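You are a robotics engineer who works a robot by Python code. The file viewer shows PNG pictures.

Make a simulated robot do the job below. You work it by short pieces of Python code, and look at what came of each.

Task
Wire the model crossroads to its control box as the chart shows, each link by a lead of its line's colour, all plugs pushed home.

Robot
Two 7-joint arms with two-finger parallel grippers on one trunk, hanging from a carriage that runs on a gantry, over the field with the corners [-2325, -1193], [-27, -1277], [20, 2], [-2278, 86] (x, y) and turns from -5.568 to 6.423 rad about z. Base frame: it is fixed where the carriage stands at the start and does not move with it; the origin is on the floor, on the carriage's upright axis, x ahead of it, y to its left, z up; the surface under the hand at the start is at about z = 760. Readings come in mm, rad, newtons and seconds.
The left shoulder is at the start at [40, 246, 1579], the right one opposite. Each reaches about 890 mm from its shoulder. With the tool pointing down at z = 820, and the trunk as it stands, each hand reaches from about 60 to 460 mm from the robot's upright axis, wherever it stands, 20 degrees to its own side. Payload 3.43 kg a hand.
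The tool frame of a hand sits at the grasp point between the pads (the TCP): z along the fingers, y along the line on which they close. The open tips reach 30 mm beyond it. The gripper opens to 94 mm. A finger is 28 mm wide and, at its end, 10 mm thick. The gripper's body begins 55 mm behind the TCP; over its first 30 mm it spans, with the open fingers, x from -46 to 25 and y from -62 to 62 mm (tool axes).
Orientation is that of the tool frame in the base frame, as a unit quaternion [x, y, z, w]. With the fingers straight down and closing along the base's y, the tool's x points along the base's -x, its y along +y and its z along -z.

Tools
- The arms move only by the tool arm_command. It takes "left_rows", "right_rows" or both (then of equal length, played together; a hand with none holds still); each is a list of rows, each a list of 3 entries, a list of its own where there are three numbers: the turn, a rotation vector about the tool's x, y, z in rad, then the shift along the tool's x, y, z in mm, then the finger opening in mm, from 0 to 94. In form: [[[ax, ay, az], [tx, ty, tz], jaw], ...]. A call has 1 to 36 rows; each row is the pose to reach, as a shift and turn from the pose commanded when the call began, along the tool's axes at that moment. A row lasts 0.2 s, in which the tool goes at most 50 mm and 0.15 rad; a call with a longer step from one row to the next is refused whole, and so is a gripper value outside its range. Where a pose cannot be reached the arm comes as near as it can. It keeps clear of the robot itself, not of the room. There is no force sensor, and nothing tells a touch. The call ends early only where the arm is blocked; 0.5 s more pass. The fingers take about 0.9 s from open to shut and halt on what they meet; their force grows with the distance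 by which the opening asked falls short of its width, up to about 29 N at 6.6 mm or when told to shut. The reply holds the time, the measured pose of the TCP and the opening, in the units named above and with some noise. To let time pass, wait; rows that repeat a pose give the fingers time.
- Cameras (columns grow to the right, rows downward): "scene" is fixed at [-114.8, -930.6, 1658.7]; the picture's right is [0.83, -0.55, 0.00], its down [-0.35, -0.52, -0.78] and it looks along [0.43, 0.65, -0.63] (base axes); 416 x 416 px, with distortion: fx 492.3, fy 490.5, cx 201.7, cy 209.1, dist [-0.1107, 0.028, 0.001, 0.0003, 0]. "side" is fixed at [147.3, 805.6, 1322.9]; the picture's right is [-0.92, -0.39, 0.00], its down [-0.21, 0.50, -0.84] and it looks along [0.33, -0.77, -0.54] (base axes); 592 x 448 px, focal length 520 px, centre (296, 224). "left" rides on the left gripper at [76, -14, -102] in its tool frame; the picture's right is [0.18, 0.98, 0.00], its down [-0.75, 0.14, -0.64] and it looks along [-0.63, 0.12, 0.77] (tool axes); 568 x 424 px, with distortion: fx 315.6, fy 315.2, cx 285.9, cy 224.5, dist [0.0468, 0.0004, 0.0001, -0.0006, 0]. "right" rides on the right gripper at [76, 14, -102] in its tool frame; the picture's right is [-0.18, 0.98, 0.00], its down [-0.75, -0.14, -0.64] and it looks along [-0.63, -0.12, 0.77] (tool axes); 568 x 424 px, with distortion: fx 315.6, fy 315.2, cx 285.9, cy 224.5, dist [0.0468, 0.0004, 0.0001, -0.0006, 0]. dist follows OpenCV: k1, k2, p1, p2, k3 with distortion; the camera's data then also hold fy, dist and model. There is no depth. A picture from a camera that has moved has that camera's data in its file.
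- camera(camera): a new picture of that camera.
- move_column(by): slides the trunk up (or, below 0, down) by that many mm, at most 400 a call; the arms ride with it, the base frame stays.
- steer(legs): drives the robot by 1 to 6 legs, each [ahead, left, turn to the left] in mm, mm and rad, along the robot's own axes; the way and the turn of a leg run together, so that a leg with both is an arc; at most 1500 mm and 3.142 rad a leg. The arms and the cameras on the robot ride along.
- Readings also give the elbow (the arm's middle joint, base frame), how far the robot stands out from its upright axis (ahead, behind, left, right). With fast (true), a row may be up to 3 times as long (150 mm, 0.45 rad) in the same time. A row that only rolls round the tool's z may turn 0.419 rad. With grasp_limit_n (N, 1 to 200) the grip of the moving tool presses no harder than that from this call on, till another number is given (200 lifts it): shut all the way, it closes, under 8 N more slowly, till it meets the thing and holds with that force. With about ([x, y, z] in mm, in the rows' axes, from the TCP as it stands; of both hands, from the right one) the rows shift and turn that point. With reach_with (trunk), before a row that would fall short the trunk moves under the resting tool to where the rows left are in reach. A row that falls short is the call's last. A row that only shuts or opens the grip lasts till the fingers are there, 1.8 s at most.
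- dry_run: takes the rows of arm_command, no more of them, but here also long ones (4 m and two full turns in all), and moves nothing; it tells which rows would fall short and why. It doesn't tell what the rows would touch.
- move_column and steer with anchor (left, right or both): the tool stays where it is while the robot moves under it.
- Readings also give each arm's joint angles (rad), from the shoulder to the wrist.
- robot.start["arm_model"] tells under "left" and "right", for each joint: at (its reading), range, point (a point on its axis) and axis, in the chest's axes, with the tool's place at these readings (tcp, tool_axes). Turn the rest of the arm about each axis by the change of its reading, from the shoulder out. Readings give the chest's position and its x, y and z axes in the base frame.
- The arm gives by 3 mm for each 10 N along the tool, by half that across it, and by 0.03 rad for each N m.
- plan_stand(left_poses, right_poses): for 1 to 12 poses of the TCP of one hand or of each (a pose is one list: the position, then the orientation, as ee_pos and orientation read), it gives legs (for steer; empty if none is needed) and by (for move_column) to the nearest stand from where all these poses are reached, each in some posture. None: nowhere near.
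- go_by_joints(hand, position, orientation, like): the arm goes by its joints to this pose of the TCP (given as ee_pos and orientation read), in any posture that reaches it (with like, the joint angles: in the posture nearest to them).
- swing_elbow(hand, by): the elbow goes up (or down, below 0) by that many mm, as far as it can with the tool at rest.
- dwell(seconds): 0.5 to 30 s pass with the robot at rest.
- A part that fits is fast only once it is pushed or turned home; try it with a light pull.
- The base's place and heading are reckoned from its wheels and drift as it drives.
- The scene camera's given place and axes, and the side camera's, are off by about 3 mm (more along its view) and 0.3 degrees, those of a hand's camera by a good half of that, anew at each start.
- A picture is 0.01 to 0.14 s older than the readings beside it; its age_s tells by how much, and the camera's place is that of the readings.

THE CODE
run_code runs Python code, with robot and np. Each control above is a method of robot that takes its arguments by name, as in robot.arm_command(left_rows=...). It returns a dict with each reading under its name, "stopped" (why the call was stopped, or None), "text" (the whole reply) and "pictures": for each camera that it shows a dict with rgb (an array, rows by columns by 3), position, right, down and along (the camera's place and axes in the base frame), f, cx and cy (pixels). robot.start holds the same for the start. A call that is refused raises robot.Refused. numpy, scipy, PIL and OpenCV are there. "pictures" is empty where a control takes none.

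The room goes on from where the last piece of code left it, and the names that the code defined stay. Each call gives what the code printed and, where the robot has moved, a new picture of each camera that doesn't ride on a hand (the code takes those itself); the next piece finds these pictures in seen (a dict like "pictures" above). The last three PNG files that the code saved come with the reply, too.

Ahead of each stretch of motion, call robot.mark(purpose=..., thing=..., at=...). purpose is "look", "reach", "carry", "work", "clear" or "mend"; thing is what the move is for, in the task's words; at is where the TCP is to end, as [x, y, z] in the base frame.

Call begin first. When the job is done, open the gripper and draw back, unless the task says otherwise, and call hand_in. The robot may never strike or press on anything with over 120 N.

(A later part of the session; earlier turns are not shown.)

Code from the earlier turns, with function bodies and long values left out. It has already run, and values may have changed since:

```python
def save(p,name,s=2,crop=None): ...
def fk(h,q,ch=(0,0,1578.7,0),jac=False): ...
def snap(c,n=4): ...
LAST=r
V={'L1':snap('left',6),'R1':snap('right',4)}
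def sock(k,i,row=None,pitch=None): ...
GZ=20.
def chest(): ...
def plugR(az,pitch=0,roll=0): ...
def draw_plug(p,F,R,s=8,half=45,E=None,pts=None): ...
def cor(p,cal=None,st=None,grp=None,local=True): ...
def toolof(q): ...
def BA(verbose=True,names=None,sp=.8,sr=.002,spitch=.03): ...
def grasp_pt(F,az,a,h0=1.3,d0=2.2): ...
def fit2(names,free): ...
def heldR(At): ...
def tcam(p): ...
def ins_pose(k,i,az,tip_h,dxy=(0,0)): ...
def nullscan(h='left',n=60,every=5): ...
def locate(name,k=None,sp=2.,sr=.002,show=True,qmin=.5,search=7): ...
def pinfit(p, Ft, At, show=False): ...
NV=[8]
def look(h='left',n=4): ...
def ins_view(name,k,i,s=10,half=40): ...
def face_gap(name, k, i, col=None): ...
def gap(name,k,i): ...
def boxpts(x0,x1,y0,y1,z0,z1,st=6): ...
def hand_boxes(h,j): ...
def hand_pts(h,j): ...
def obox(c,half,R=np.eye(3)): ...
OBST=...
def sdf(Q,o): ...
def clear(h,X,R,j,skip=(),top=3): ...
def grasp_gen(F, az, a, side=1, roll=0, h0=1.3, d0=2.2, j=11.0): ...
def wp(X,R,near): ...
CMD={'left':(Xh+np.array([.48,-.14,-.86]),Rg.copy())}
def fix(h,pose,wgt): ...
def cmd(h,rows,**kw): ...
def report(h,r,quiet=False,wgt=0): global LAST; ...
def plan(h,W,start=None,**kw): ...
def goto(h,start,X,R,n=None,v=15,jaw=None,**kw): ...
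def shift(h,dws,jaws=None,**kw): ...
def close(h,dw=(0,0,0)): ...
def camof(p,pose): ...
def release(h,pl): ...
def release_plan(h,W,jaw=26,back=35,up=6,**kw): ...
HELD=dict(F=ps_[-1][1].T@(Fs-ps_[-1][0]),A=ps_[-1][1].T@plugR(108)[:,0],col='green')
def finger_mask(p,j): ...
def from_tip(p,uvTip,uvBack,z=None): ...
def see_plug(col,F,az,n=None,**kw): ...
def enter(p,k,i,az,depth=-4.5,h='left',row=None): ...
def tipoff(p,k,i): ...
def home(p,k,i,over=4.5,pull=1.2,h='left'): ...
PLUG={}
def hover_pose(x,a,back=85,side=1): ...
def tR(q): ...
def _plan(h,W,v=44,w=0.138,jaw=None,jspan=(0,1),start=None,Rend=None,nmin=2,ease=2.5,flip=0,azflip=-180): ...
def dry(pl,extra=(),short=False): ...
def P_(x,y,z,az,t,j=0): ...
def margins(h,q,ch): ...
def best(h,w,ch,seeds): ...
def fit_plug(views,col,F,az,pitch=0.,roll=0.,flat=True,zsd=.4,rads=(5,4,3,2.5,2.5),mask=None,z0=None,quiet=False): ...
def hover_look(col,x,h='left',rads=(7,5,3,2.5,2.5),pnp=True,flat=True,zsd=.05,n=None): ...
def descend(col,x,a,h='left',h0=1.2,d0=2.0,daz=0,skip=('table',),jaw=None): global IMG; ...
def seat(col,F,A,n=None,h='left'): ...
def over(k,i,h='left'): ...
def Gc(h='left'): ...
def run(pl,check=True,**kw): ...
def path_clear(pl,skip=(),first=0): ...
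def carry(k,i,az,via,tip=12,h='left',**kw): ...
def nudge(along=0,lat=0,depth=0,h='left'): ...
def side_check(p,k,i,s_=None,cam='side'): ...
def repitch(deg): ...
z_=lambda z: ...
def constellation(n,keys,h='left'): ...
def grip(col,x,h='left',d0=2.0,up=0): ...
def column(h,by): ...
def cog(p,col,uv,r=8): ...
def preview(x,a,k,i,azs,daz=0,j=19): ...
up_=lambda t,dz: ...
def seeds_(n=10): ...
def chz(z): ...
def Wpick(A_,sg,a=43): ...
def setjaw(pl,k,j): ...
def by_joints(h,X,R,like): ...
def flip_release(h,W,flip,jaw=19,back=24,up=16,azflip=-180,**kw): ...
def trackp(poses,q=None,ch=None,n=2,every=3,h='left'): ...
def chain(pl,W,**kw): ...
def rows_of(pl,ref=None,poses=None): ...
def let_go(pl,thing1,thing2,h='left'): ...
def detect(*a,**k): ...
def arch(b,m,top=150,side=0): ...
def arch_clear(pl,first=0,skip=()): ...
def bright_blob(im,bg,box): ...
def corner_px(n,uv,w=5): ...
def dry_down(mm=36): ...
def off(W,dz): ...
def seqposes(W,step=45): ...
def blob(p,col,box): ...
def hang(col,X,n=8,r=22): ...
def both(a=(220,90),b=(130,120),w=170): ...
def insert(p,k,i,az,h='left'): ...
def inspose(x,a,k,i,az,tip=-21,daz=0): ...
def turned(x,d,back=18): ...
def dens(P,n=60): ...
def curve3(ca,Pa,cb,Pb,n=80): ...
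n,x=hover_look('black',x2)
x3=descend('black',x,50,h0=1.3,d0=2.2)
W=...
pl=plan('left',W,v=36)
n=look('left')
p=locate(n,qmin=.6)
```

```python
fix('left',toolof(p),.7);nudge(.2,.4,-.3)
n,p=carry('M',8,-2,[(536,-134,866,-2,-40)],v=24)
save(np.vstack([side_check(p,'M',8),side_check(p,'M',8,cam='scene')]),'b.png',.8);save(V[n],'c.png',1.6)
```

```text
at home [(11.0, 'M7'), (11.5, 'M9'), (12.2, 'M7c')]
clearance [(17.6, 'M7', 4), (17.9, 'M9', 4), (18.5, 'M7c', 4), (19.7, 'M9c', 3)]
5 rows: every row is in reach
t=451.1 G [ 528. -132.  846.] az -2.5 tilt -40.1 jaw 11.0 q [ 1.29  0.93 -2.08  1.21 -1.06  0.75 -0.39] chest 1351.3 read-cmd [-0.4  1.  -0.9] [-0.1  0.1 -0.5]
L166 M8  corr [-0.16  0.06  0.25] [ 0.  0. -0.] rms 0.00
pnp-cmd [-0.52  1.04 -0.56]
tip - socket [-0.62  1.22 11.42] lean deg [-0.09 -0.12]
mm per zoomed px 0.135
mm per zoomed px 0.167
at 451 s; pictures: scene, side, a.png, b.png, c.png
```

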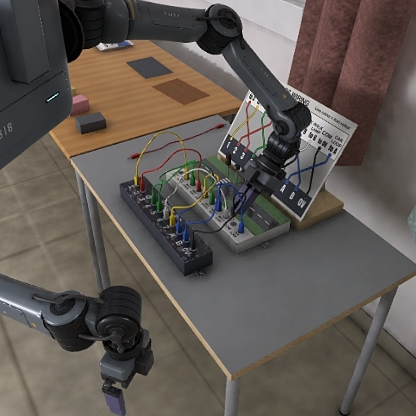

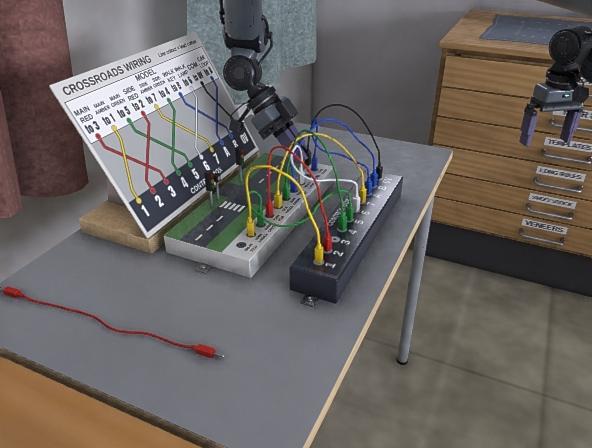

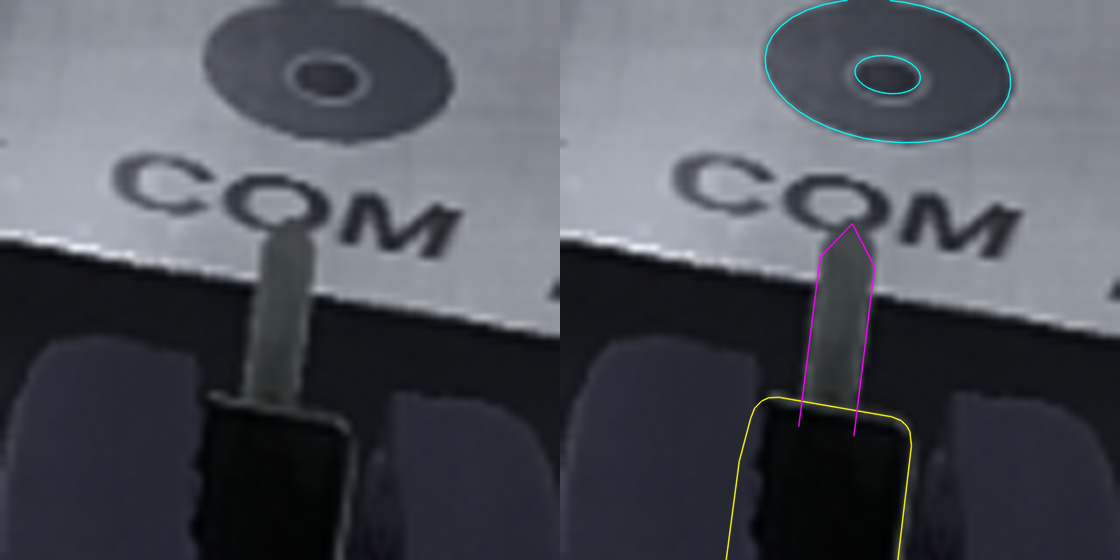

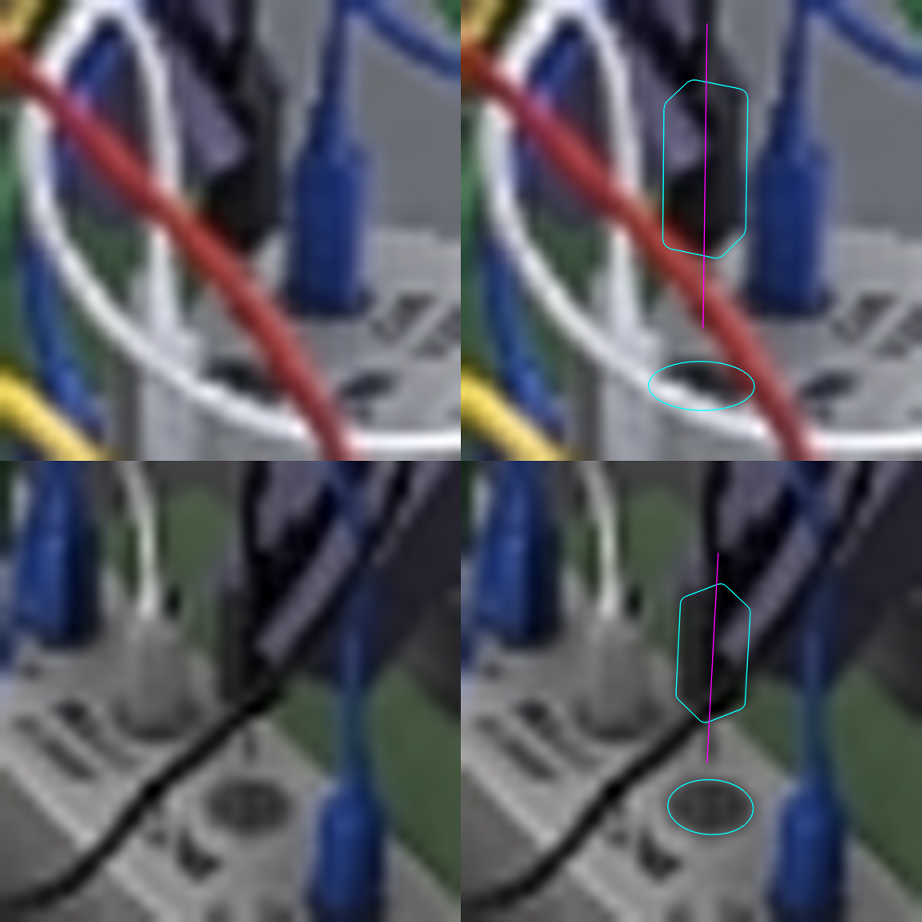

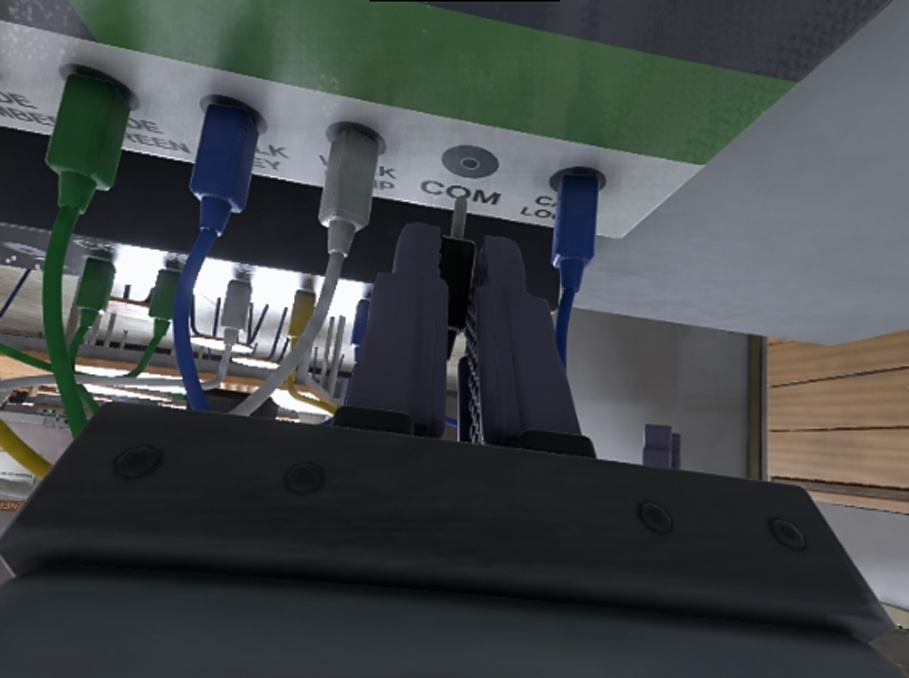

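```python
nudge(.1,0,-.2)
n,p=insert(p,'M',8,-2)
n8=look(n=8);im=V[n8]['rgb'][60:190,60:400];save((255*(im/255.)**.55).astype(np.uint8),'b.png',5)
```

```text
8 rows: every row is in reach
t=452.3 G [ 528. -133.  829.] az -1.9 tilt -40.2 jaw 11.0 q [ 1.25  0.89 -2.08  1.15 -1.04  0.76 -0.39] chest 1351.3 read-cmd [-0.7  0.8 -0.9] [-0.1  0.2 -0.1]
L167 M8  corr [-0.44 -0.37  0.92] [-0.  0.  0.] rms 0.00
tip - socket [-1.06 -0.07 -4.19] lean deg [-0.18 -0.09]
t=453.4 G [ 530. -134.  818.] az -1.8 tilt -40.6 jaw 11.0 q [ 1.22  0.86 -2.09  1.09 -1.02  0.79 -0.4 ] chest 1351.0 read-cmd [ 2.1 -0.2  4.6] [-0.   0.6 -0. ]
no sockets
tip - socket [  0.74  -0.75 -16.05] lean deg [-0.59  0.02]
profile -1.5:15,16,19 -1.2:9,11,14 -0.9:9,10,13 -0.6:11,12,15 -0.3:15,16,19 0.0:21,22,24 0.3:20,21,23 0.6:10,11,12 0.9:3,3,5 1.2:2,2,3 1.5:3,3,4 1.8:3,4,5
t=454.0 G [ 529. -132.  818.] az -1.9 tilt -39.8 jaw 11.0 q [ 1.23  0.87 -2.08  1.12 -1.02  0.76 -0.39] chest 1350.6 read-cmd [ 1.2  1.2 -1.5] [-0.1 -0.1 -0.1]
no sockets
tip - socket [  0.47   0.69 -16.83] lean deg [ 0.17 -0.03]
profile -1.5:8,9,12 -1.2:10,11,14 -0.9:13,14,16 -0.6:16,17,19 -0.3:17,17,19 0.0:10,11,12 0.3:4,4,5 0.6:1,2,2 0.9:2,2,3 1.2:3,3,4 1.5:3,4,4 1.8:3,3,4
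rose under the pull -0.78
at 454 s; pictures: scene, side, a.png, b.png
```

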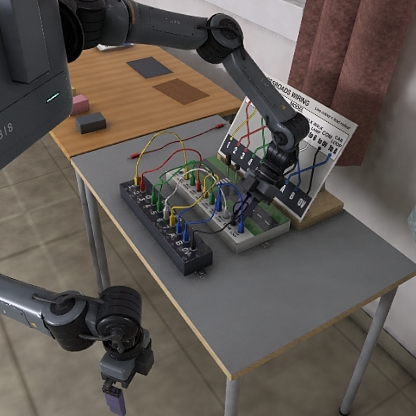

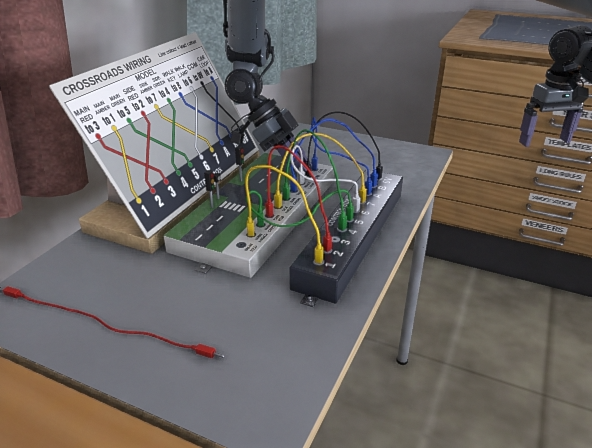

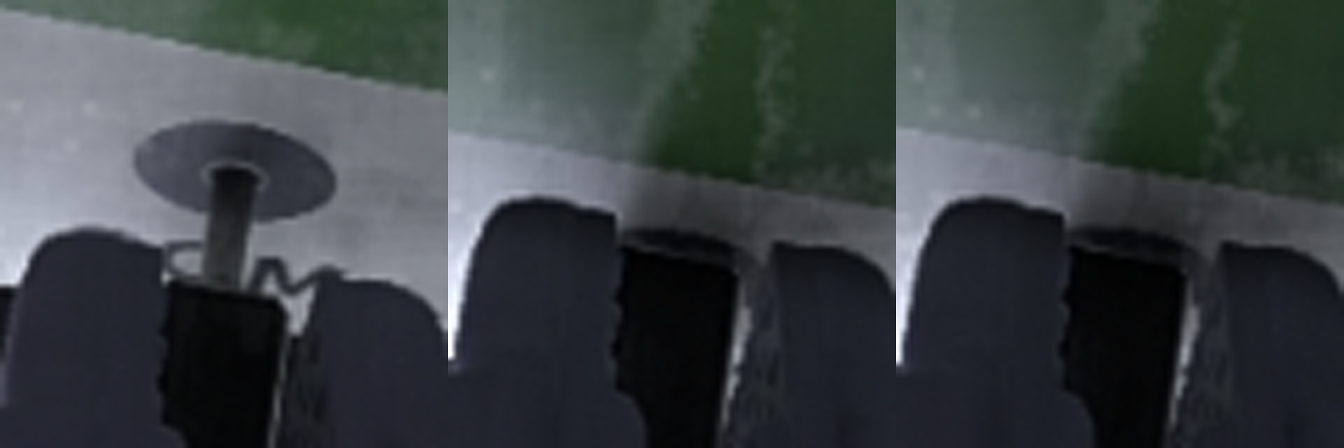

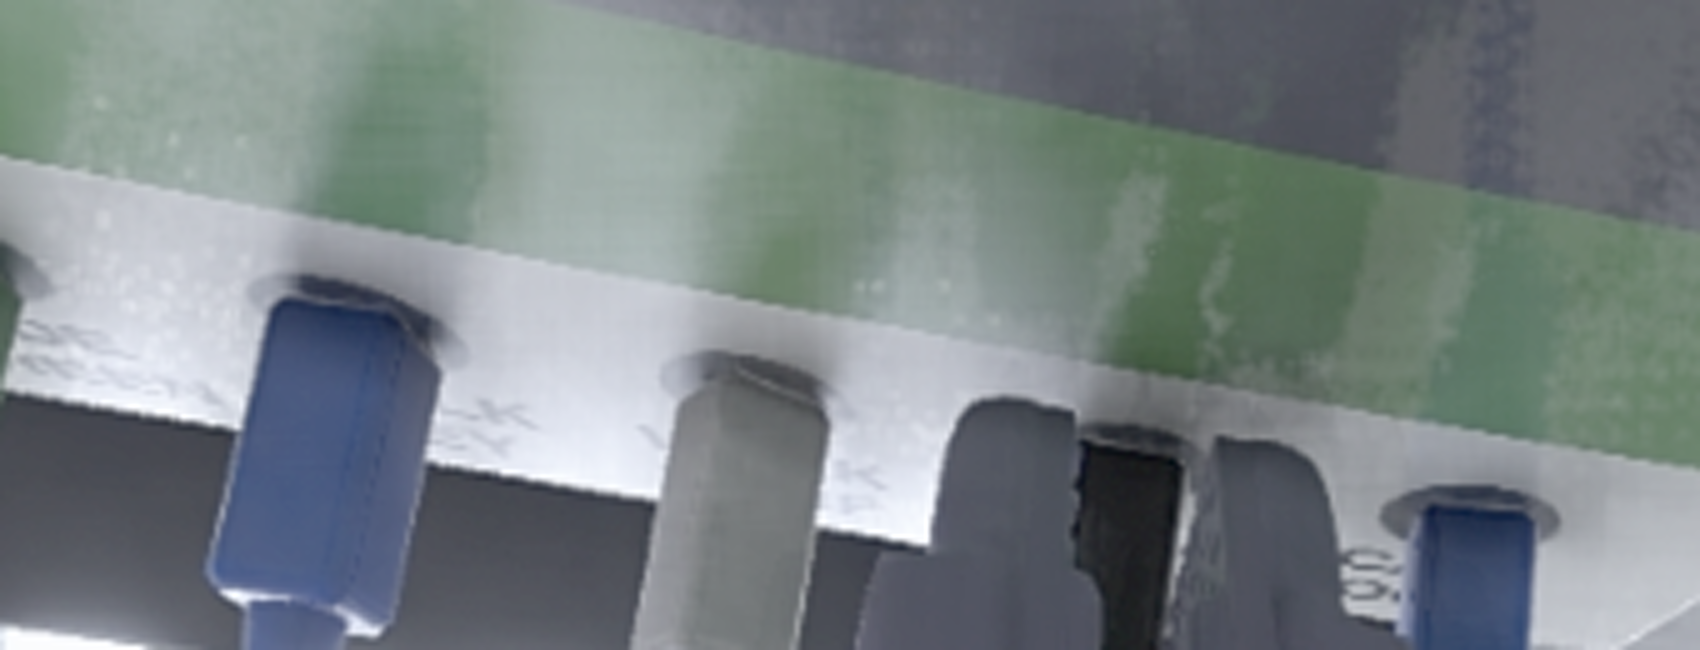

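```python
s1=snap('scene',8);s2=snap('side',8);c1,c2=cor(s1),cor(s2)
xf,E1=fit_plug([c1,c2],'red',PLUG['Lredf'][:3].copy(),PLUG['Lredf'][3],zsd=.05,rads=(3,2.5,2,2))
xn,E2=fit_plug([c1,c2],'red',PLUG['Lredn'][:3].copy(),PLUG['Lredn'][3],zsd=.05,rads=(3,2.5,2,2))
save(np.hstack([draw_plug(c,x_[:3],plugR(*x_[3:]),s=9,half=24) for x_ in(xf,xn) for c in(c1,c2)]),'a.png',1)
ch=chest();qn=np.array(LAST['left_joint angles'])
seeds=[qn,np.array([1.2,.9,-1.6,1.1,-.5,-.5,0]),np.array([1.2,1.3,-1.6,1.1,0,-.5,.5]),np.array([.9,1.,-1.,.8,0,-1,.5])]
for a_ in(50,46):
  Xg,Rg=grasp_gen(xf[:3],xf[3],a_);w=wp(Xg,Rg,0);print(clear('left',Xg,Rg,24,skip=('table',)))
  for z in(1200,1250,1300,1350,1400):
    m,q=best('left',w,chz(z),seeds);print(a_,z,'%.2f'%m,q,margins('left',q,chz(z)).argmin(),fk('left',q,chz(z))[2][3].round())
print({k:(v[0].round(),v[1].round()) for k,v in OBST.items()})
```

```text
red F [849.35 379.75 764.7 ] az/pitch/roll [ 1.93  0.   -0.  ] bias -0.27 rms 0.15 [10, 20]
red F [461.69 367.19 764.7 ] az/pitch/roll [181.75   0.     0.  ] bias -0.24 rms 0.23 [12, 25]
[(65.4, 'wood'), (130.1, 'chart'), (131.7, 'stand')]
50 1200 0.88 [-0.14  1.69 -1.6   1.2   0.58 -0.31 -0.44] 1 [ 518.  258. 1209.]
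50 1250 0.91 [-0.16  1.54 -1.56  1.04  0.55 -0.3  -0.45] 4 [ 512.  262. 1208.]
50 1300 0.79 [-0.21  1.36 -1.44  0.83  0.52 -0.24 -0.47] 3 [ 495.  264. 1201.]
50 1350 0.51 [-0.45  1.02 -0.43  0.55  0.28  0.11 -1.17] 3 [ 437.  272. 1168.]
50 1400 -32.84 [ 0.43  1.09 -2.57  0.78  0.46 -0.59  0.11] 2 [ 506.  192. 1234.]
[(68.6, 'wood'), (130.4, 'chart'), (132.8, 'stand')]
46 1200 0.86 [-0.12  1.71 -1.6   1.2   0.52 -0.22 -0.43] 1 [ 518.  257. 1216.]
46 1250 0.96 [-0.16  1.56 -1.54  1.05  0.5  -0.21 -0.44] 4 [ 514.  261. 1216.]
46 1300 0.81 [-0.2   1.39 -1.44  0.84  0.47 -0.16 -0.47] 3 [ 499.  263. 1209.]
46 1350 0.52 [-0.41  1.1  -0.65  0.56  0.27  0.1  -0.98] 3 [ 452.  269. 1182.]
46 1400 -27.64 [ 0.57  1.16 -2.57  0.92  0.38 -0.7   0.46] 2 [ 521.  189. 1260.]
{'table': (array([560., -10., 709.]), array([295., 495.,  50.])), 'model': (array([573., -11., 780.]), array([ 88., 196.,  19.])), 'box': (array([370.,  -3., 785.]), array([ 41., 195.,  24.])), 'stand': (array([775., -18., 776.]), array([ 88., 210.,  17.])), 'chart': (array([766., -19., 921.]), array([  4., 210., 150.])), 'post1': (array([639.,  60., 837.]), array([ 8.,  8., 39.])), 'post2': (array([645.,  27., 827.]), array([ 7.,  7., 28.])), 'post3': (array([638., -58., 837.]), array([ 8.,  8., 39.])), 'wood': (array([600., 800., 730.]), array([330., 318.,  32.]))}
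at 454 s; pictures: a.png
```

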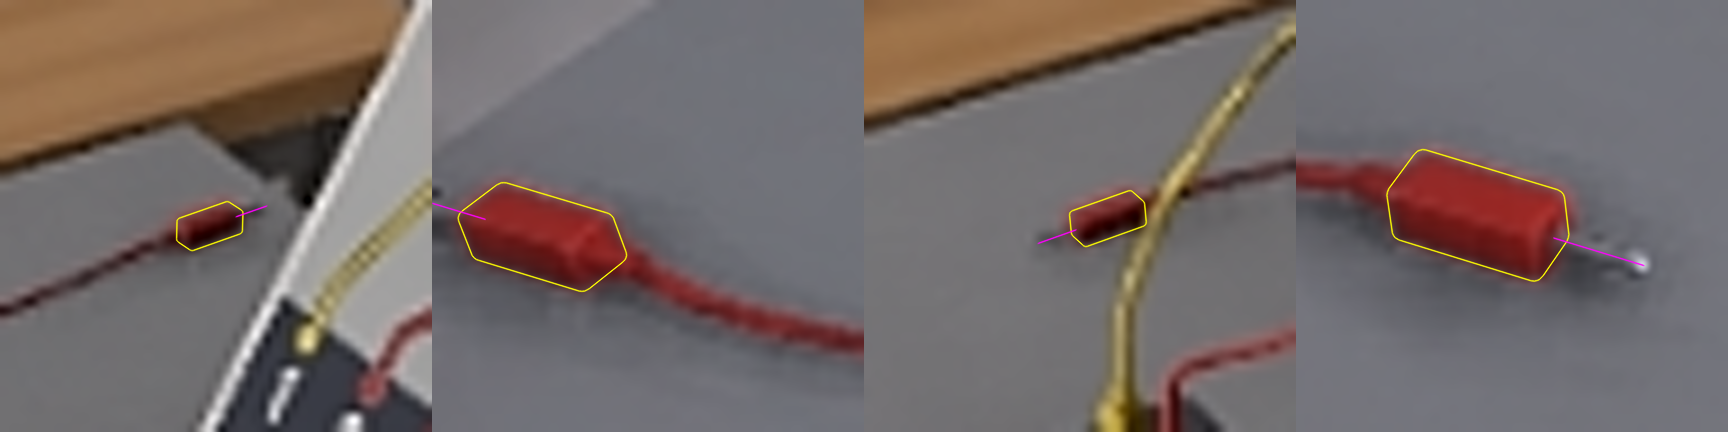

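```python
zc0=LAST['chest position'][2];aa=50
Xg,Rg=grasp_gen(xf[:3],xf[3],aa);wg=wp(Xg,Rg,0);Xh,Rh=hover_pose(xf,42,back=62);wh=wp(Xh,Rh,0);print(np.round(wh))
out=preview(xf,aa,'M',0,(0,10,20,30,45))
for az in(0,10,20,30,45):print(az,clear('left',out[az][0],out[az][1],19,skip=('model',),top=6))
for D in (0,40):
    W=[(572,-110,930,2,-30),(612,60,985,6,-5),(700,285,935+D*.5,5,28),(wh[0],wh[1],wh[2]+D,*wh[3:])]
    pl=release_plan('left',W,jaw=19,back=20,up=28,Rend=Rh);setjaw(pl,8,24);path_clear(pl,skip=('M8','model'));arch_clear(pl)
    p2=chain(pl,off([wg],D),v=26);dry(p2);w_,qg=trackp(p2['poses'],n=1,every=0);print('  pick margin %.2f'%w_,qg)
    W3=off([(815,378,830,3,44),(700,320,915,10,10),(580,215,910,20,-30),(541,160,865,22,-40),wp(*out[20][:2],20)],D)
    p3=chain(p2,W3);w_,q_=trackp(p3['poses'][len(p2['poses']):],q=qg,n=1,every=0);print('margin %.2f'%w_,q_,end=' ');dry(p3)
print(list(enumerate([clear('left',X,R,19,top=30) for X,R,j in pl['poses'][:2]]))[0])
```

```text
[789. 378. 835.   2.  42.]
 insert az 0 [(11.4, 'M1'), (13.7, 'M1c'), (17.0, 'chart')]
 insert az 10 [(11.0, 'M1'), (14.8, 'M1c'), (21.0, 'chart')]
 insert az 20 [(11.0, 'M1'), (15.5, 'M1c'), (39.7, 'chart')]
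 insert az 30 [(11.7, 'M1'), (16.4, 'M1c'), (42.3, 'table')]
 insert az 45 [(14.3, 'M1'), (19.4, 'M1c'), (42.3, 'table')]
0 [(11.4, 'M1'), (13.5, 'M1c'), (14.4, 'chart'), (34.7, 'post1'), (37.3, 'table'), (43.1, 'M2')]
10 [(11.0, 'M1'), (15.9, 'M1c'), (18.4, 'chart'), (37.3, 'table'), (46.5, 'M2'), (49.5, 'M2c')]
20 [(11.0, 'M1'), (17.3, 'M1c'), (37.3, 'table'), (37.8, 'chart'), (47.0, 'M2'), (51.3, 'M2c')]
30 [(11.7, 'M1'), (19.0, 'M1c'), (37.3, 'table'), (47.6, 'M2'), (52.1, 'M2c'), (57.3, 'chart')]
45 [(14.3, 'M1'), (21.6, 'M1c'), (37.3, 'table'), (49.9, 'M2'), (54.6, 'M2c'), (82.7, 'chart')]
clearance [(10.9, 'M9', 0), (11.9, 'M7', 0), (13.9, 'M9c', 0), (19.9, 'M7c', 1)]
arches {'y': (117, 8), 'r': (105, 6), 'g': (82, 0), 'w': (19, 0), 'y2': (86, 5), 'b': (18, 0), 'b2': (40, 2)}
25 rows: every row is in reach
  pick margin 0.00 [ 0.08  1.1  -2.11  0.43  0.51 -0.3  -0.03]
margin 0.50 [ 0.06  1.42 -1.06  1.2  -0.97  0.77 -0.63] 42 rows: every row is in reach
clearance [(10.9, 'M9', 0), (11.9, 'M7', 0), (13.9, 'M9c', 0), (19.5, 'M7c', 1)]
arches {'y': (117, 8), 'r': (106, 6), 'g': (82, 0), 'w': (19, 0), 'y2': (86, 5), 'b': (18, 0), 'b2': (41, 2)}
25 rows: every row is in reach
  pick margin 0.00 [ 2.47  2.34 -2.57  0.84 -0.17  0.03 -1.94]
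margin 0.07 [ 1.15  1.56 -2.2   1.37 -0.85  0.81 -0.5 ] 42 rows: every row is in reach
(0, [(2.4, 'M8'), (5.5, 'M8c'), (10.9, 'M9'), (11.9, 'M7'), (12.7, 'model'), (13.9, 'M9c'), (14.8, 'M7c'), (20.9, 'chart'), (24.8, 'post3'), (47.4, 'M6'), (47.5, 'M6c'), (52.2, 'table'), (65.4, 'stand'), (81.0, 'M5'), (82.4, 'M5c'), (108.7, 'box'), (110.4, 'post2'), (116.0, 'M4'), (117.9, 'M4c'), (137.2, 'B8'), (137.5, 'B7'), (137.6, 'post1'), (138.1, 'B9'), (140.6, 'B8c'), (141.0, 'B7c'), (141.4, 'B9c'), (145.2, 'B6'), (149.0, 'M3c'), (149.2, 'B6c'), (149.7, 'M3')])
at 454 s; pictures: scene, side
```

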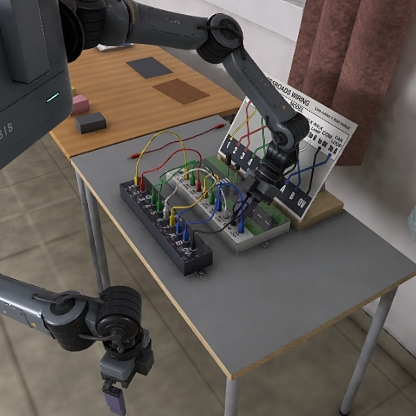

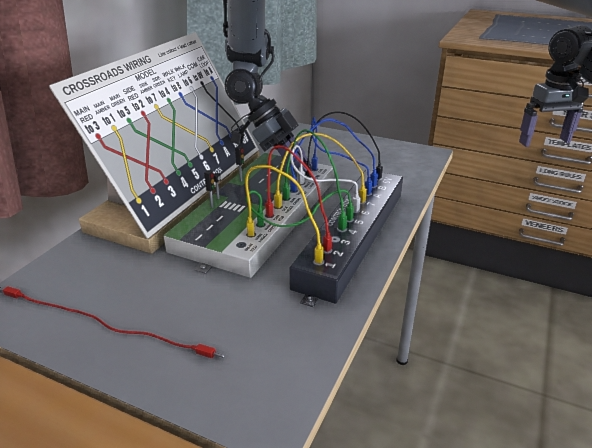

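```python
for W in ([(572,-110,930,2,-30),(612,60,985,6,-5),(700,285,935,5,28),wh],[(575,-110,925,2,-32),(625,60,960,8,-15),(700,285,915,8,20),wh]):
    pl=release_plan('left',W,jaw=19,back=20,up=28,Rend=Rh);setjaw(pl,8,24)
    print([min((d,k) for d,k in clear('left',X,R,19,top=40) if k.startswith('post') or k=='chart') for X,R,j in pl['poses'][::2]])
    p2=chain(pl,[wg],v=26);dry(p2);w_,qg=trackp(p2['poses'],n=3,every=2)
```

```text
[(21.0, 'chart'), (39.4, 'chart'), (71.4, 'post3'), (97.3, 'post1'), (97.8, 'post1'), (111.0, 'chart'), (84.4, 'chart'), (110.9, 'chart'), (125.8, 'chart'), (134.0, 'chart')]
25 rows: every row is in reach
0 0.43/4 e0 [ 1.24  0.88 -2.08  1.13 -1.04  0.77 -0.39] cam 1.65 [ 562.   22. 1260.]
2 0.35/4 e0 [ 1.44  1.   -2.13  1.29 -1.12  0.73 -0.36] cam 1.65 [ 574.   52. 1306.]
4 0.24/4 e0 [ 1.65  1.31 -2.1   1.62 -1.22  0.41 -0.26] cam 1.60 [ 566.  152. 1344.]
6 0.12/4 e0 [ 1.49  1.61 -1.79  1.83 -1.35  0.14 -0.3 ] cam 1.51 [ 526.  245. 1343.]
8 0.28/4 e0 [ 1.12  1.87 -1.51  1.97 -1.18 -0.01 -0.39] cam 1.45 [ 477.  304. 1382.]
10 0.50/3 e0 [ 0.71  2.06 -1.48  2.01 -0.7  -0.11 -0.5 ] cam 1.40 [ 449.  312. 1452.]
12 0.49/1 e0 [ 0.34  2.07 -1.58  1.92 -0.12 -0.19 -0.57] cam 1.36 [ 469.  279. 1479.]
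14 0.67/1 e0 [-0.04  1.9  -1.58  1.66  0.33 -0.26 -0.52] cam 1.32 [ 511.  251. 1431.]
16 0.93/1 e0 [-0.17  1.63 -1.56  1.28  0.49 -0.26 -0.48] cam 1.32 [ 517.  259. 1341.]
18 0.96/4 e0 [-0.17  1.51 -1.57  1.07  0.51 -0.23 -0.46] cam 1.34 [ 509.  263. 1299.]
20 0.94/3 e0 [-0.21  1.44 -1.5   0.97  0.51 -0.22 -0.46] cam 1.34 [ 503.  264. 1276.]
22 0.64/3 e0 [-0.24  1.23 -1.34  0.67  0.48 -0.15 -0.52] cam 1.38 [ 477.  262. 1211.]
24 0.45/3 e0 [-0.31  1.08 -0.96  0.49  0.42  0.01 -0.78] cam 1.46 [ 452.  259. 1171.]
[(21.0, 'chart'), (36.7, 'chart'), (57.3, 'chart'), (69.7, 'chart'), (70.7, 'post1'), (89.7, 'chart'), (71.5, 'chart'), (105.1, 'chart'), (123.0, 'chart'), (134.0, 'chart')]
25 rows: every row is in reach
0 0.43/4 e0 [ 1.24  0.88 -2.08  1.13 -1.04  0.77 -0.39] cam 1.65 [ 562.   22. 1260.]
2 0.35/4 e0 [ 1.43  0.98 -2.14  1.27 -1.11  0.75 -0.37] cam 1.65 [ 573.   48. 1304.]
4 0.26/4 e0 [ 1.61  1.26 -2.12  1.51 -1.2   0.51 -0.31] cam 1.62 [ 570.  135. 1339.]
6 0.15/4 e0 [ 1.5   1.52 -1.89  1.63 -1.32  0.31 -0.39] cam 1.57 [ 541.  218. 1337.]
8 0.22/4 e0 [ 1.15  1.73 -1.57  1.71 -1.24  0.2  -0.48] cam 1.53 [ 506.  274. 1359.]
10 0.60/4 e0 [ 0.73  1.91 -1.44  1.79 -0.87  0.12 -0.52] cam 1.50 [ 478.  296. 1416.]
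12 0.57/1 e0 [ 0.34  2.   -1.49  1.79 -0.32  0.02 -0.5 ] cam 1.46 [ 482.  276. 1457.]
14 0.68/1 e0 [ 0.03  1.89 -1.55  1.62  0.16 -0.14 -0.47] cam 1.39 [ 509.  255. 1427.]
16 0.93/1 e0 [-0.11  1.64 -1.59  1.28  0.44 -0.22 -0.47] cam 1.34 [ 517.  259. 1343.]
18 0.96/4 e0 [-0.18  1.51 -1.55  1.07  0.51 -0.23 -0.46] cam 1.34 [ 509.  263. 1299.]
20 0.94/3 e0 [-0.17  1.44 -1.54  0.97  0.51 -0.23 -0.46] cam 1.34 [ 504.  263. 1275.]
22 0.64/3 e0 [-0.24  1.23 -1.33  0.67  0.48 -0.15 -0.53] cam 1.38 [ 477.  263. 1211.]
24 0.45/3 e0 [-0.31  1.08 -0.95  0.49  0.42  0.02 -0.79] cam 1.46 [ 452.  259. 1171.]
at 454 s; pictures: scene, side
```

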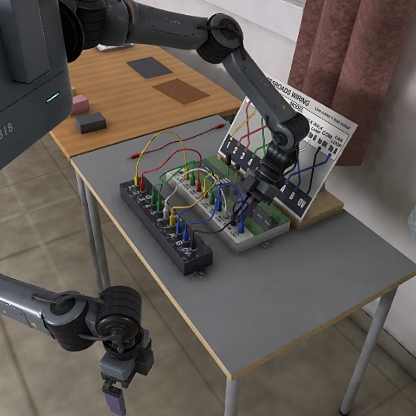

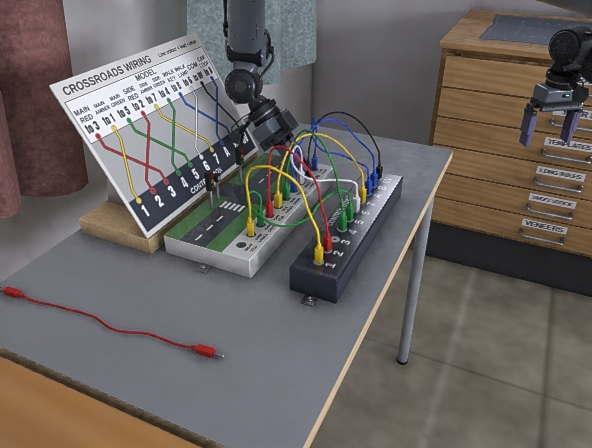

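```python
W=[(574,-110,928,2,-31),(618,60,975,7,-10),(700,285,925,7,24),wh]
pl=release_plan('left',W,jaw=19,back=20,up=28,Rend=Rh);setjaw(pl,8,24)
assert dry(chain(pl,[wg],v=26))
r=let_go(pl,'black plug in COM','last red lead, first plug');print(r['left_elbow'])
n,x=hover_look('red',xf)
```

```text
25 rows: every row is in reach
19 rows: every row is in reach
t=459.2 G [788. 381. 832.] az 2.3 tilt 41.6 jaw 23.9 q [ 2.1   2.26 -2.57  1.12 -0.19 -0.06 -1.61] chest 1350.0 read-cmd [-0.5  2.9 -2.8] [0.1 0.4 0.4]
[370.0, 353.1, 1224.6]
red F [852.37 378.32 764.7 ] az/pitch/roll [ 1.48  0.   -0.  ] bias -0.00 rms 0.17 [57]
at 459 s; pictures: scene, side, a.png
```

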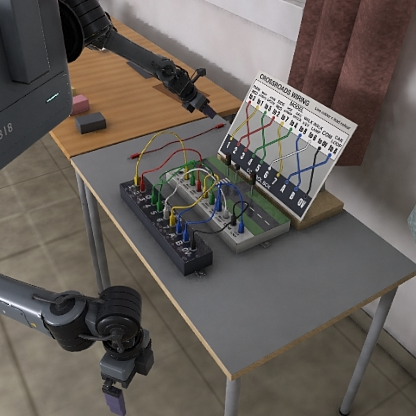

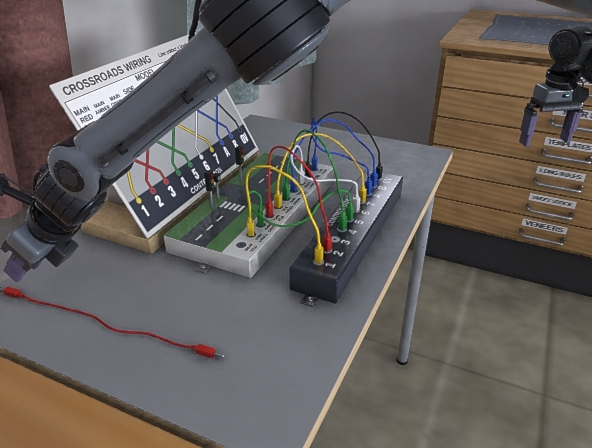

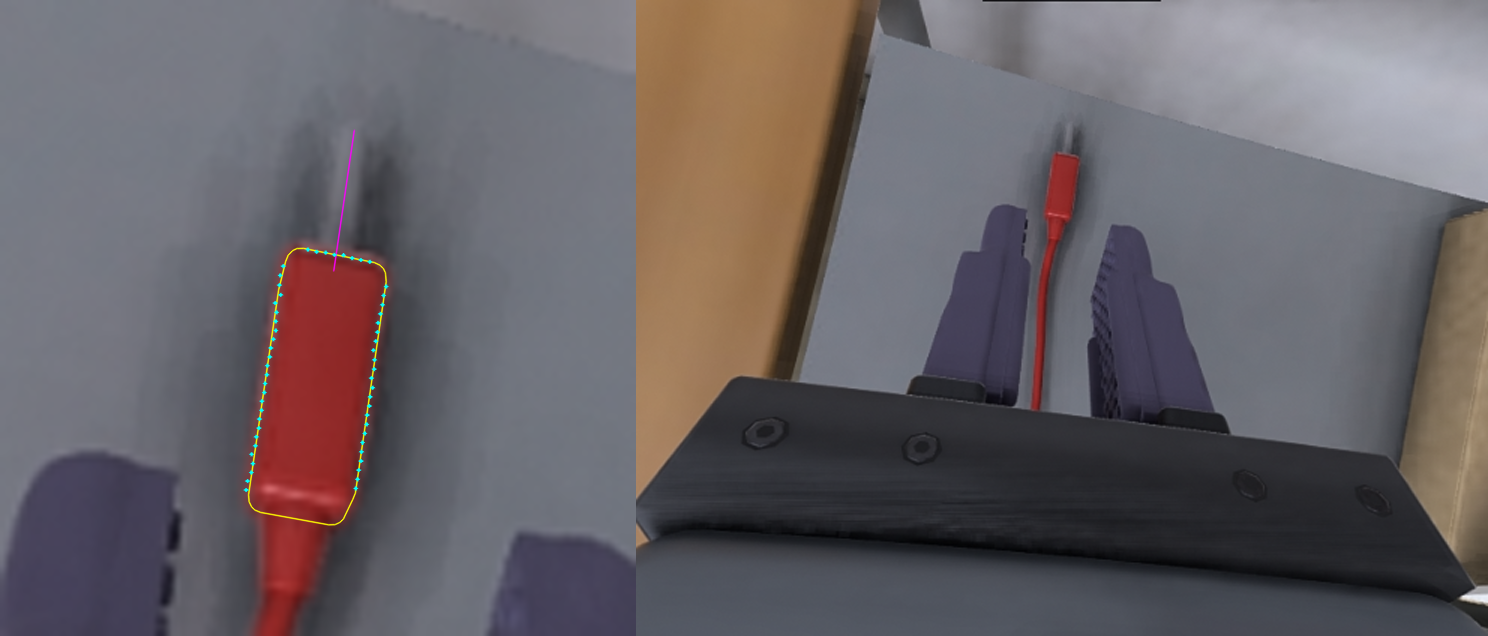

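```python
print(robot.dry_run(left_rows=[[[0,0,0],[0,0,0],24.]])['text'])
Xs=[];
for i in range(4):
    p_=snap('left',2);Xs.append(toolof(cor(p_))[0]-CMD['left'][0])
print(np.round(Xs,1))
fix('left',toolof(cor(V[n])),.75)
ph=camof(V[n],CMD['left']);x,E=fit_plug([ph],'red',x[:3].copy(),x[3],zsd=.05,mask=finger_mask(V[n],24));xz,E=fit_plug([ph],'red',x[:3].copy(),x[3],zsd=5,mask=finger_mask(V[n],24))
Xg,Rg=grasp_gen(x[:3],x[3],aa);wg=wp(Xg,Rg,0);p2=plan('left',[wg],v=26);dry(p2)
Xn,Rn=grasp_gen(xn[:3],xn[3],45);wn=wp(Xn,Rn,181)
for azm in(10,20,30):
    wi=inspose(x,aa,'M',0,azm)[2]
    W3=[(815,378,830,3,44),(700,320,915,azm/2,10),(580,215,910,azm,-30),(541,160,865,azm,-40),wi]
    p3=chain(p2,W3);dry(p3);w_,q_=trackp(p3['poses'],n=1,every=0);print(azm,'%.2f'%w_,q_)
    W4=[(wi[0]+18,wi[1]+6,865,azm,-38),(570,260,930,80,0),(545,368,850,175,35),wn]
    p4=chain(p3,W4);dry(p4);w_,q_=trackp(p4['poses'][len(p3['poses']):],q=q_,n=1,every=0);print(azm,'%.2f'%w_,q_)
```

```text
every row is in reach
[[-0.5  2.8 -2.6]
 [-0.5  2.8 -2.6]
 [-0.5  2.8 -2.6]
 [-0.5  2.8 -2.6]]
red F [850.73 381.05 764.7 ] az/pitch/roll [ 1.78  0.   -0.  ] bias -0.08 rms 0.18 [58]
red F [850.95 381.   764.12] az/pitch/roll [ 1.73  0.   -0.  ] bias -0.05 rms 0.17 [57]
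6 rows: every row is in reach
23 rows: every row is in reach
10 0.00 [ 1.19  1.38 -2.4   1.27 -0.72  0.85 -0.54]
53 rows: every row is in reach
10 0.22 [ 0.18  1.25 -1.79  0.79 -0.71  1.07  2.1 ]
23 rows: every row is in reach
20 0.00 [ 1.17  1.44 -2.42  1.3  -0.56  0.88 -0.34]
52 rows: every row is in reach
20 0.20 [ 0.17  1.25 -1.78  0.79 -0.73  1.07  2.09]
23 rows: every row is in reach
30 0.00 [ 1.16  1.5  -2.46  1.33 -0.36  0.9  -0.12]
50 rows: every row is in reach
30 0.17 [ 0.17  1.25 -1.78  0.79 -0.72  1.07  2.09]
at 459 s; pictures: scene, side
```

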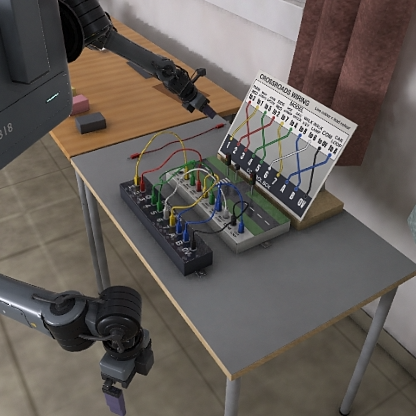

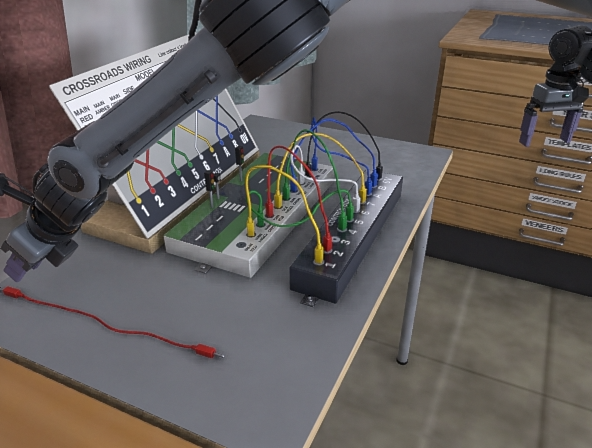

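```python
robot.mark(purpose='reach',thing='last red lead, first plug',at=[float(a) for a in Xg])
x3=descend('red',x,aa,h0=1.6,d0=2.4)
xz,E=fit_plug([camof(V['L%d'%NV[0]],CMD['left'])],'red',x3[:3].copy(),x3[3],zsd=5,mask=finger_mask(V[n],24))
```

```text
clearance [(64.3, 'wood', 5), (131.7, 'chart', 5), (133.3, 'stand', 5)]
6 rows: every row is in reach
t=461.0 G [830. 379. 778.] az 1.6 tilt 50.0 jaw 23.9 q [ 2.68  2.36 -2.58  0.59 -0.2   0.14 -2.13] chest 1351.4 read-cmd [-1.5 -1.4  0.3] [-0.1 -0.  -0.2]
red F [851.45 382.09 764.7 ] az/pitch/roll [ 1.77 -0.   -0.  ] bias -0.40 rms 0.16 [75]
in tool F [ 2.76 -1.11 43.67] A [0.64 0.   0.77]
red F [852.96 381.85 761.1 ] az/pitch/roll [ 1.81 -0.   -0.  ] bias -0.18 rms 0.15 [73]
at 461 s; pictures: scene, side, a.png
```

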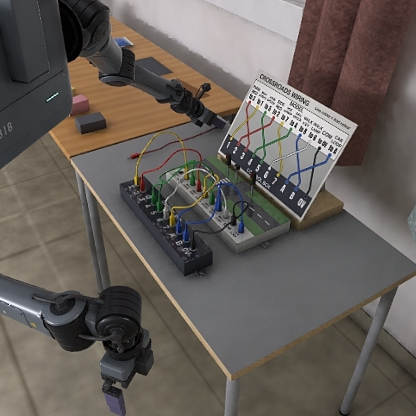

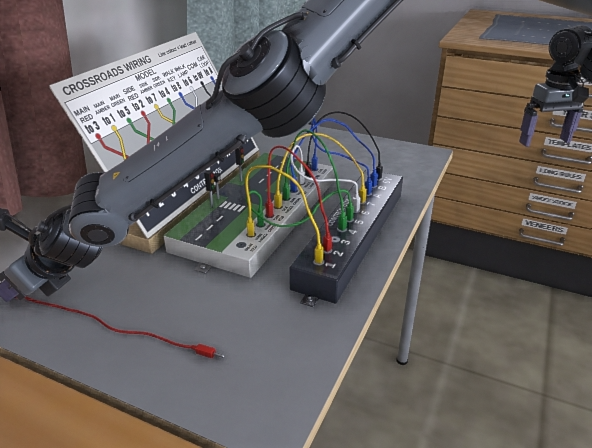

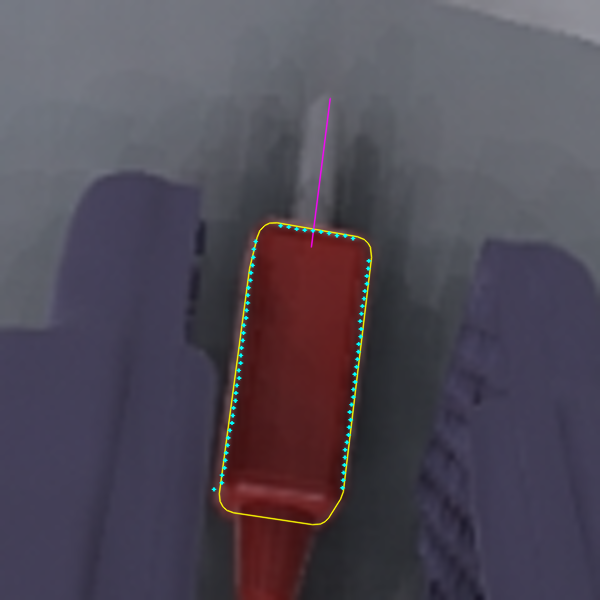

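```python
n=grip('red',x3,d0=2.4)
azm=20
W=[(812,378,832,3,44),(700,325,925,10,10),(590,225,925,18,-28),(548,166,884,azm,-39)]
X,R,w=ins_pose('M',0,azm,12);pl=plan('left',W+[w],Rend=R,v=34);path_clear(pl,first=1);arch_clear(pl);dry(pl,[(X-[0,0,33],R,0)])
w_,q_=trackp(pl['poses'],n=1,every=3)
```

```text
t=461.6 G [831. 381. 779.] az 1.6 tilt 50.1 jaw 10.8 q [ 2.69  2.35 -2.58  0.57 -0.21  0.15 -2.14] chest 1351.4 read-cmd [-1.4 -0.4  1.1] [-0.1 -0.1 -0.1]
seat [-0.65 -0.2   0.  ] {'F': array([ 1.8 , -0.2 , 42.53]), 'A': array([0.64, 0.  , 0.77]), 'col': 'red'} tip corner behind face 1.8
clearance [(19.8, 'M1c', 17), (22.1, 'M1', 17), (27.5, 'table', 1), (30.4, 'model', 17)]
arches {'y': (22, 17), 'r': (93, 17), 'g': (158, 17), 'w': (222, 17), 'y2': (129, 17), 'b': (233, 17), 'b2': (201, 17)}
18 rows: every row is in reach
0 0.05/2 e0 [ 2.68  2.37 -2.52  0.6  -0.24  0.11 -2.19] cam 1.43 [ 400.  272. 1135.]
3 0.17/1 e0 [ 2.27  2.39 -2.28  1.15 -0.51 -0.23 -1.87] cam 1.46 [ 349.  343. 1187.]
6 0.29/1 e0 [ 1.95  2.27 -2.07  1.4  -1.03 -0.28 -1.35] cam 1.39 [ 366.  369. 1264.]
9 0.14/4 e0 [ 1.8   2.07 -2.09  1.38 -1.33 -0.   -1.04] cam 1.45 [ 419.  351. 1305.]
12 0.05/4 e0 [ 1.7   1.87 -2.23  1.35 -1.41  0.41 -0.87] cam 1.56 [ 470.  313. 1323.]
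15 0.05/2 e0 [ 1.57  1.62 -2.51  1.39 -0.99  0.76 -0.58] cam 1.63 [ 518.  257. 1326.]
17 0.10/2 e0 [ 1.37  1.54 -2.47  1.37 -0.78  0.83 -0.47] cam 1.64 [ 531.  236. 1321.]
at 462 s; pictures: scene, side, a.png
```

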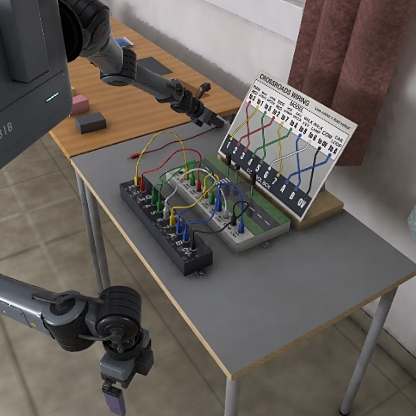

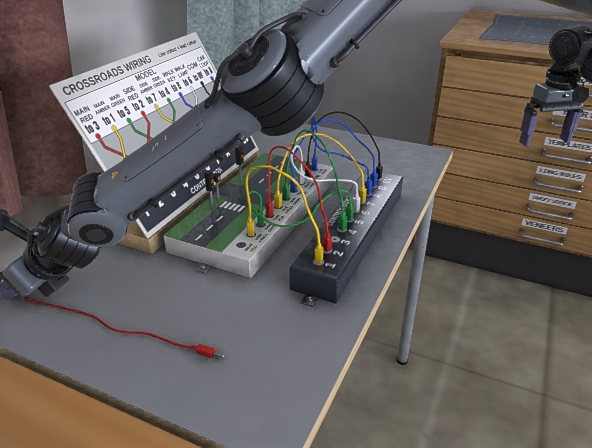

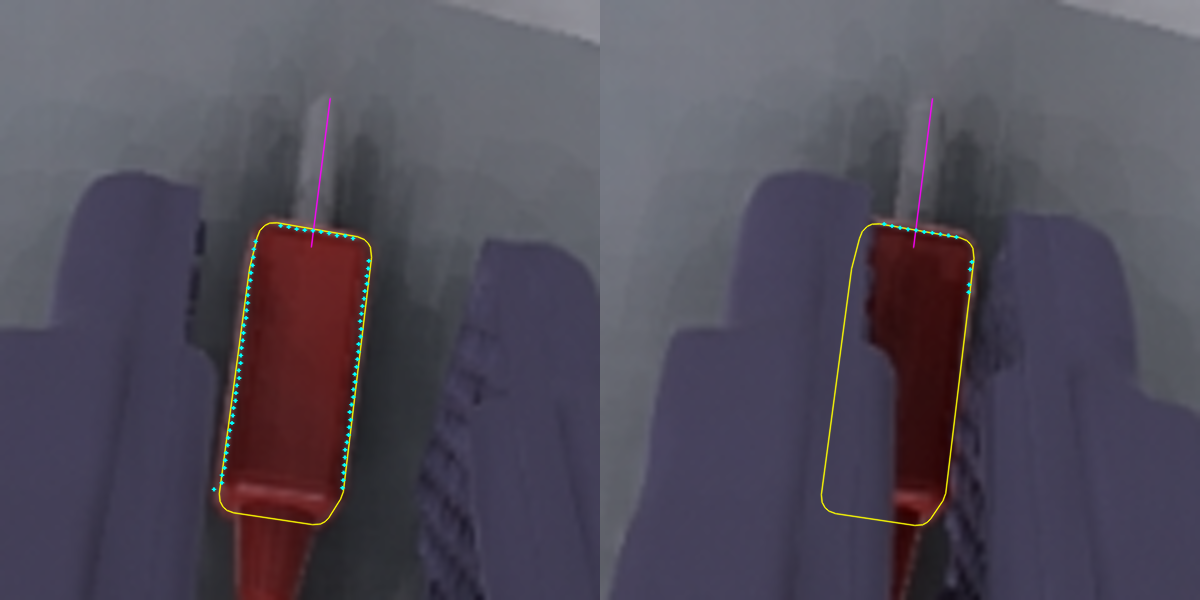

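```python
n,p=carry('M',0,azm,W,tip=14,v=34)
save(np.vstack([side_check(p,'M',0),side_check(p,'M',0,cam='scene')]),'b.png',.9);save(V[n],'c.png',1.6)
```

```text
at home [(10.9, 'M1'), (15.6, 'M1c'), (39.2, 'chart')]
clearance [(20.7, 'M1c', 17), (23.3, 'M1', 17), (27.4, 'table', 1), (32.4, 'model', 17)]
18 rows: every row is in reach
t=465.7 G [538. 156. 849.] az 19.8 tilt -40.1 jaw 10.8 q [ 1.51  1.56 -2.58  1.38 -0.81  0.81 -0.48] chest 1351.8 read-cmd [-2.  -2.5  1.6] [-0.1  0.1 -0.2]
L174 M0  corr [-0.29  1.02 -0.24] [ 0.  0. -0.] rms 0.00
pnp-cmd [-2.13 -1.14  1.31]
tip - socket [-2.34 -1.26 15.45] lean deg [-0.07 -0.08]
mm per zoomed px 0.108
mm per zoomed px 0.191
at 466 s; pictures: scene, side, a.png, b.png, c.png
```

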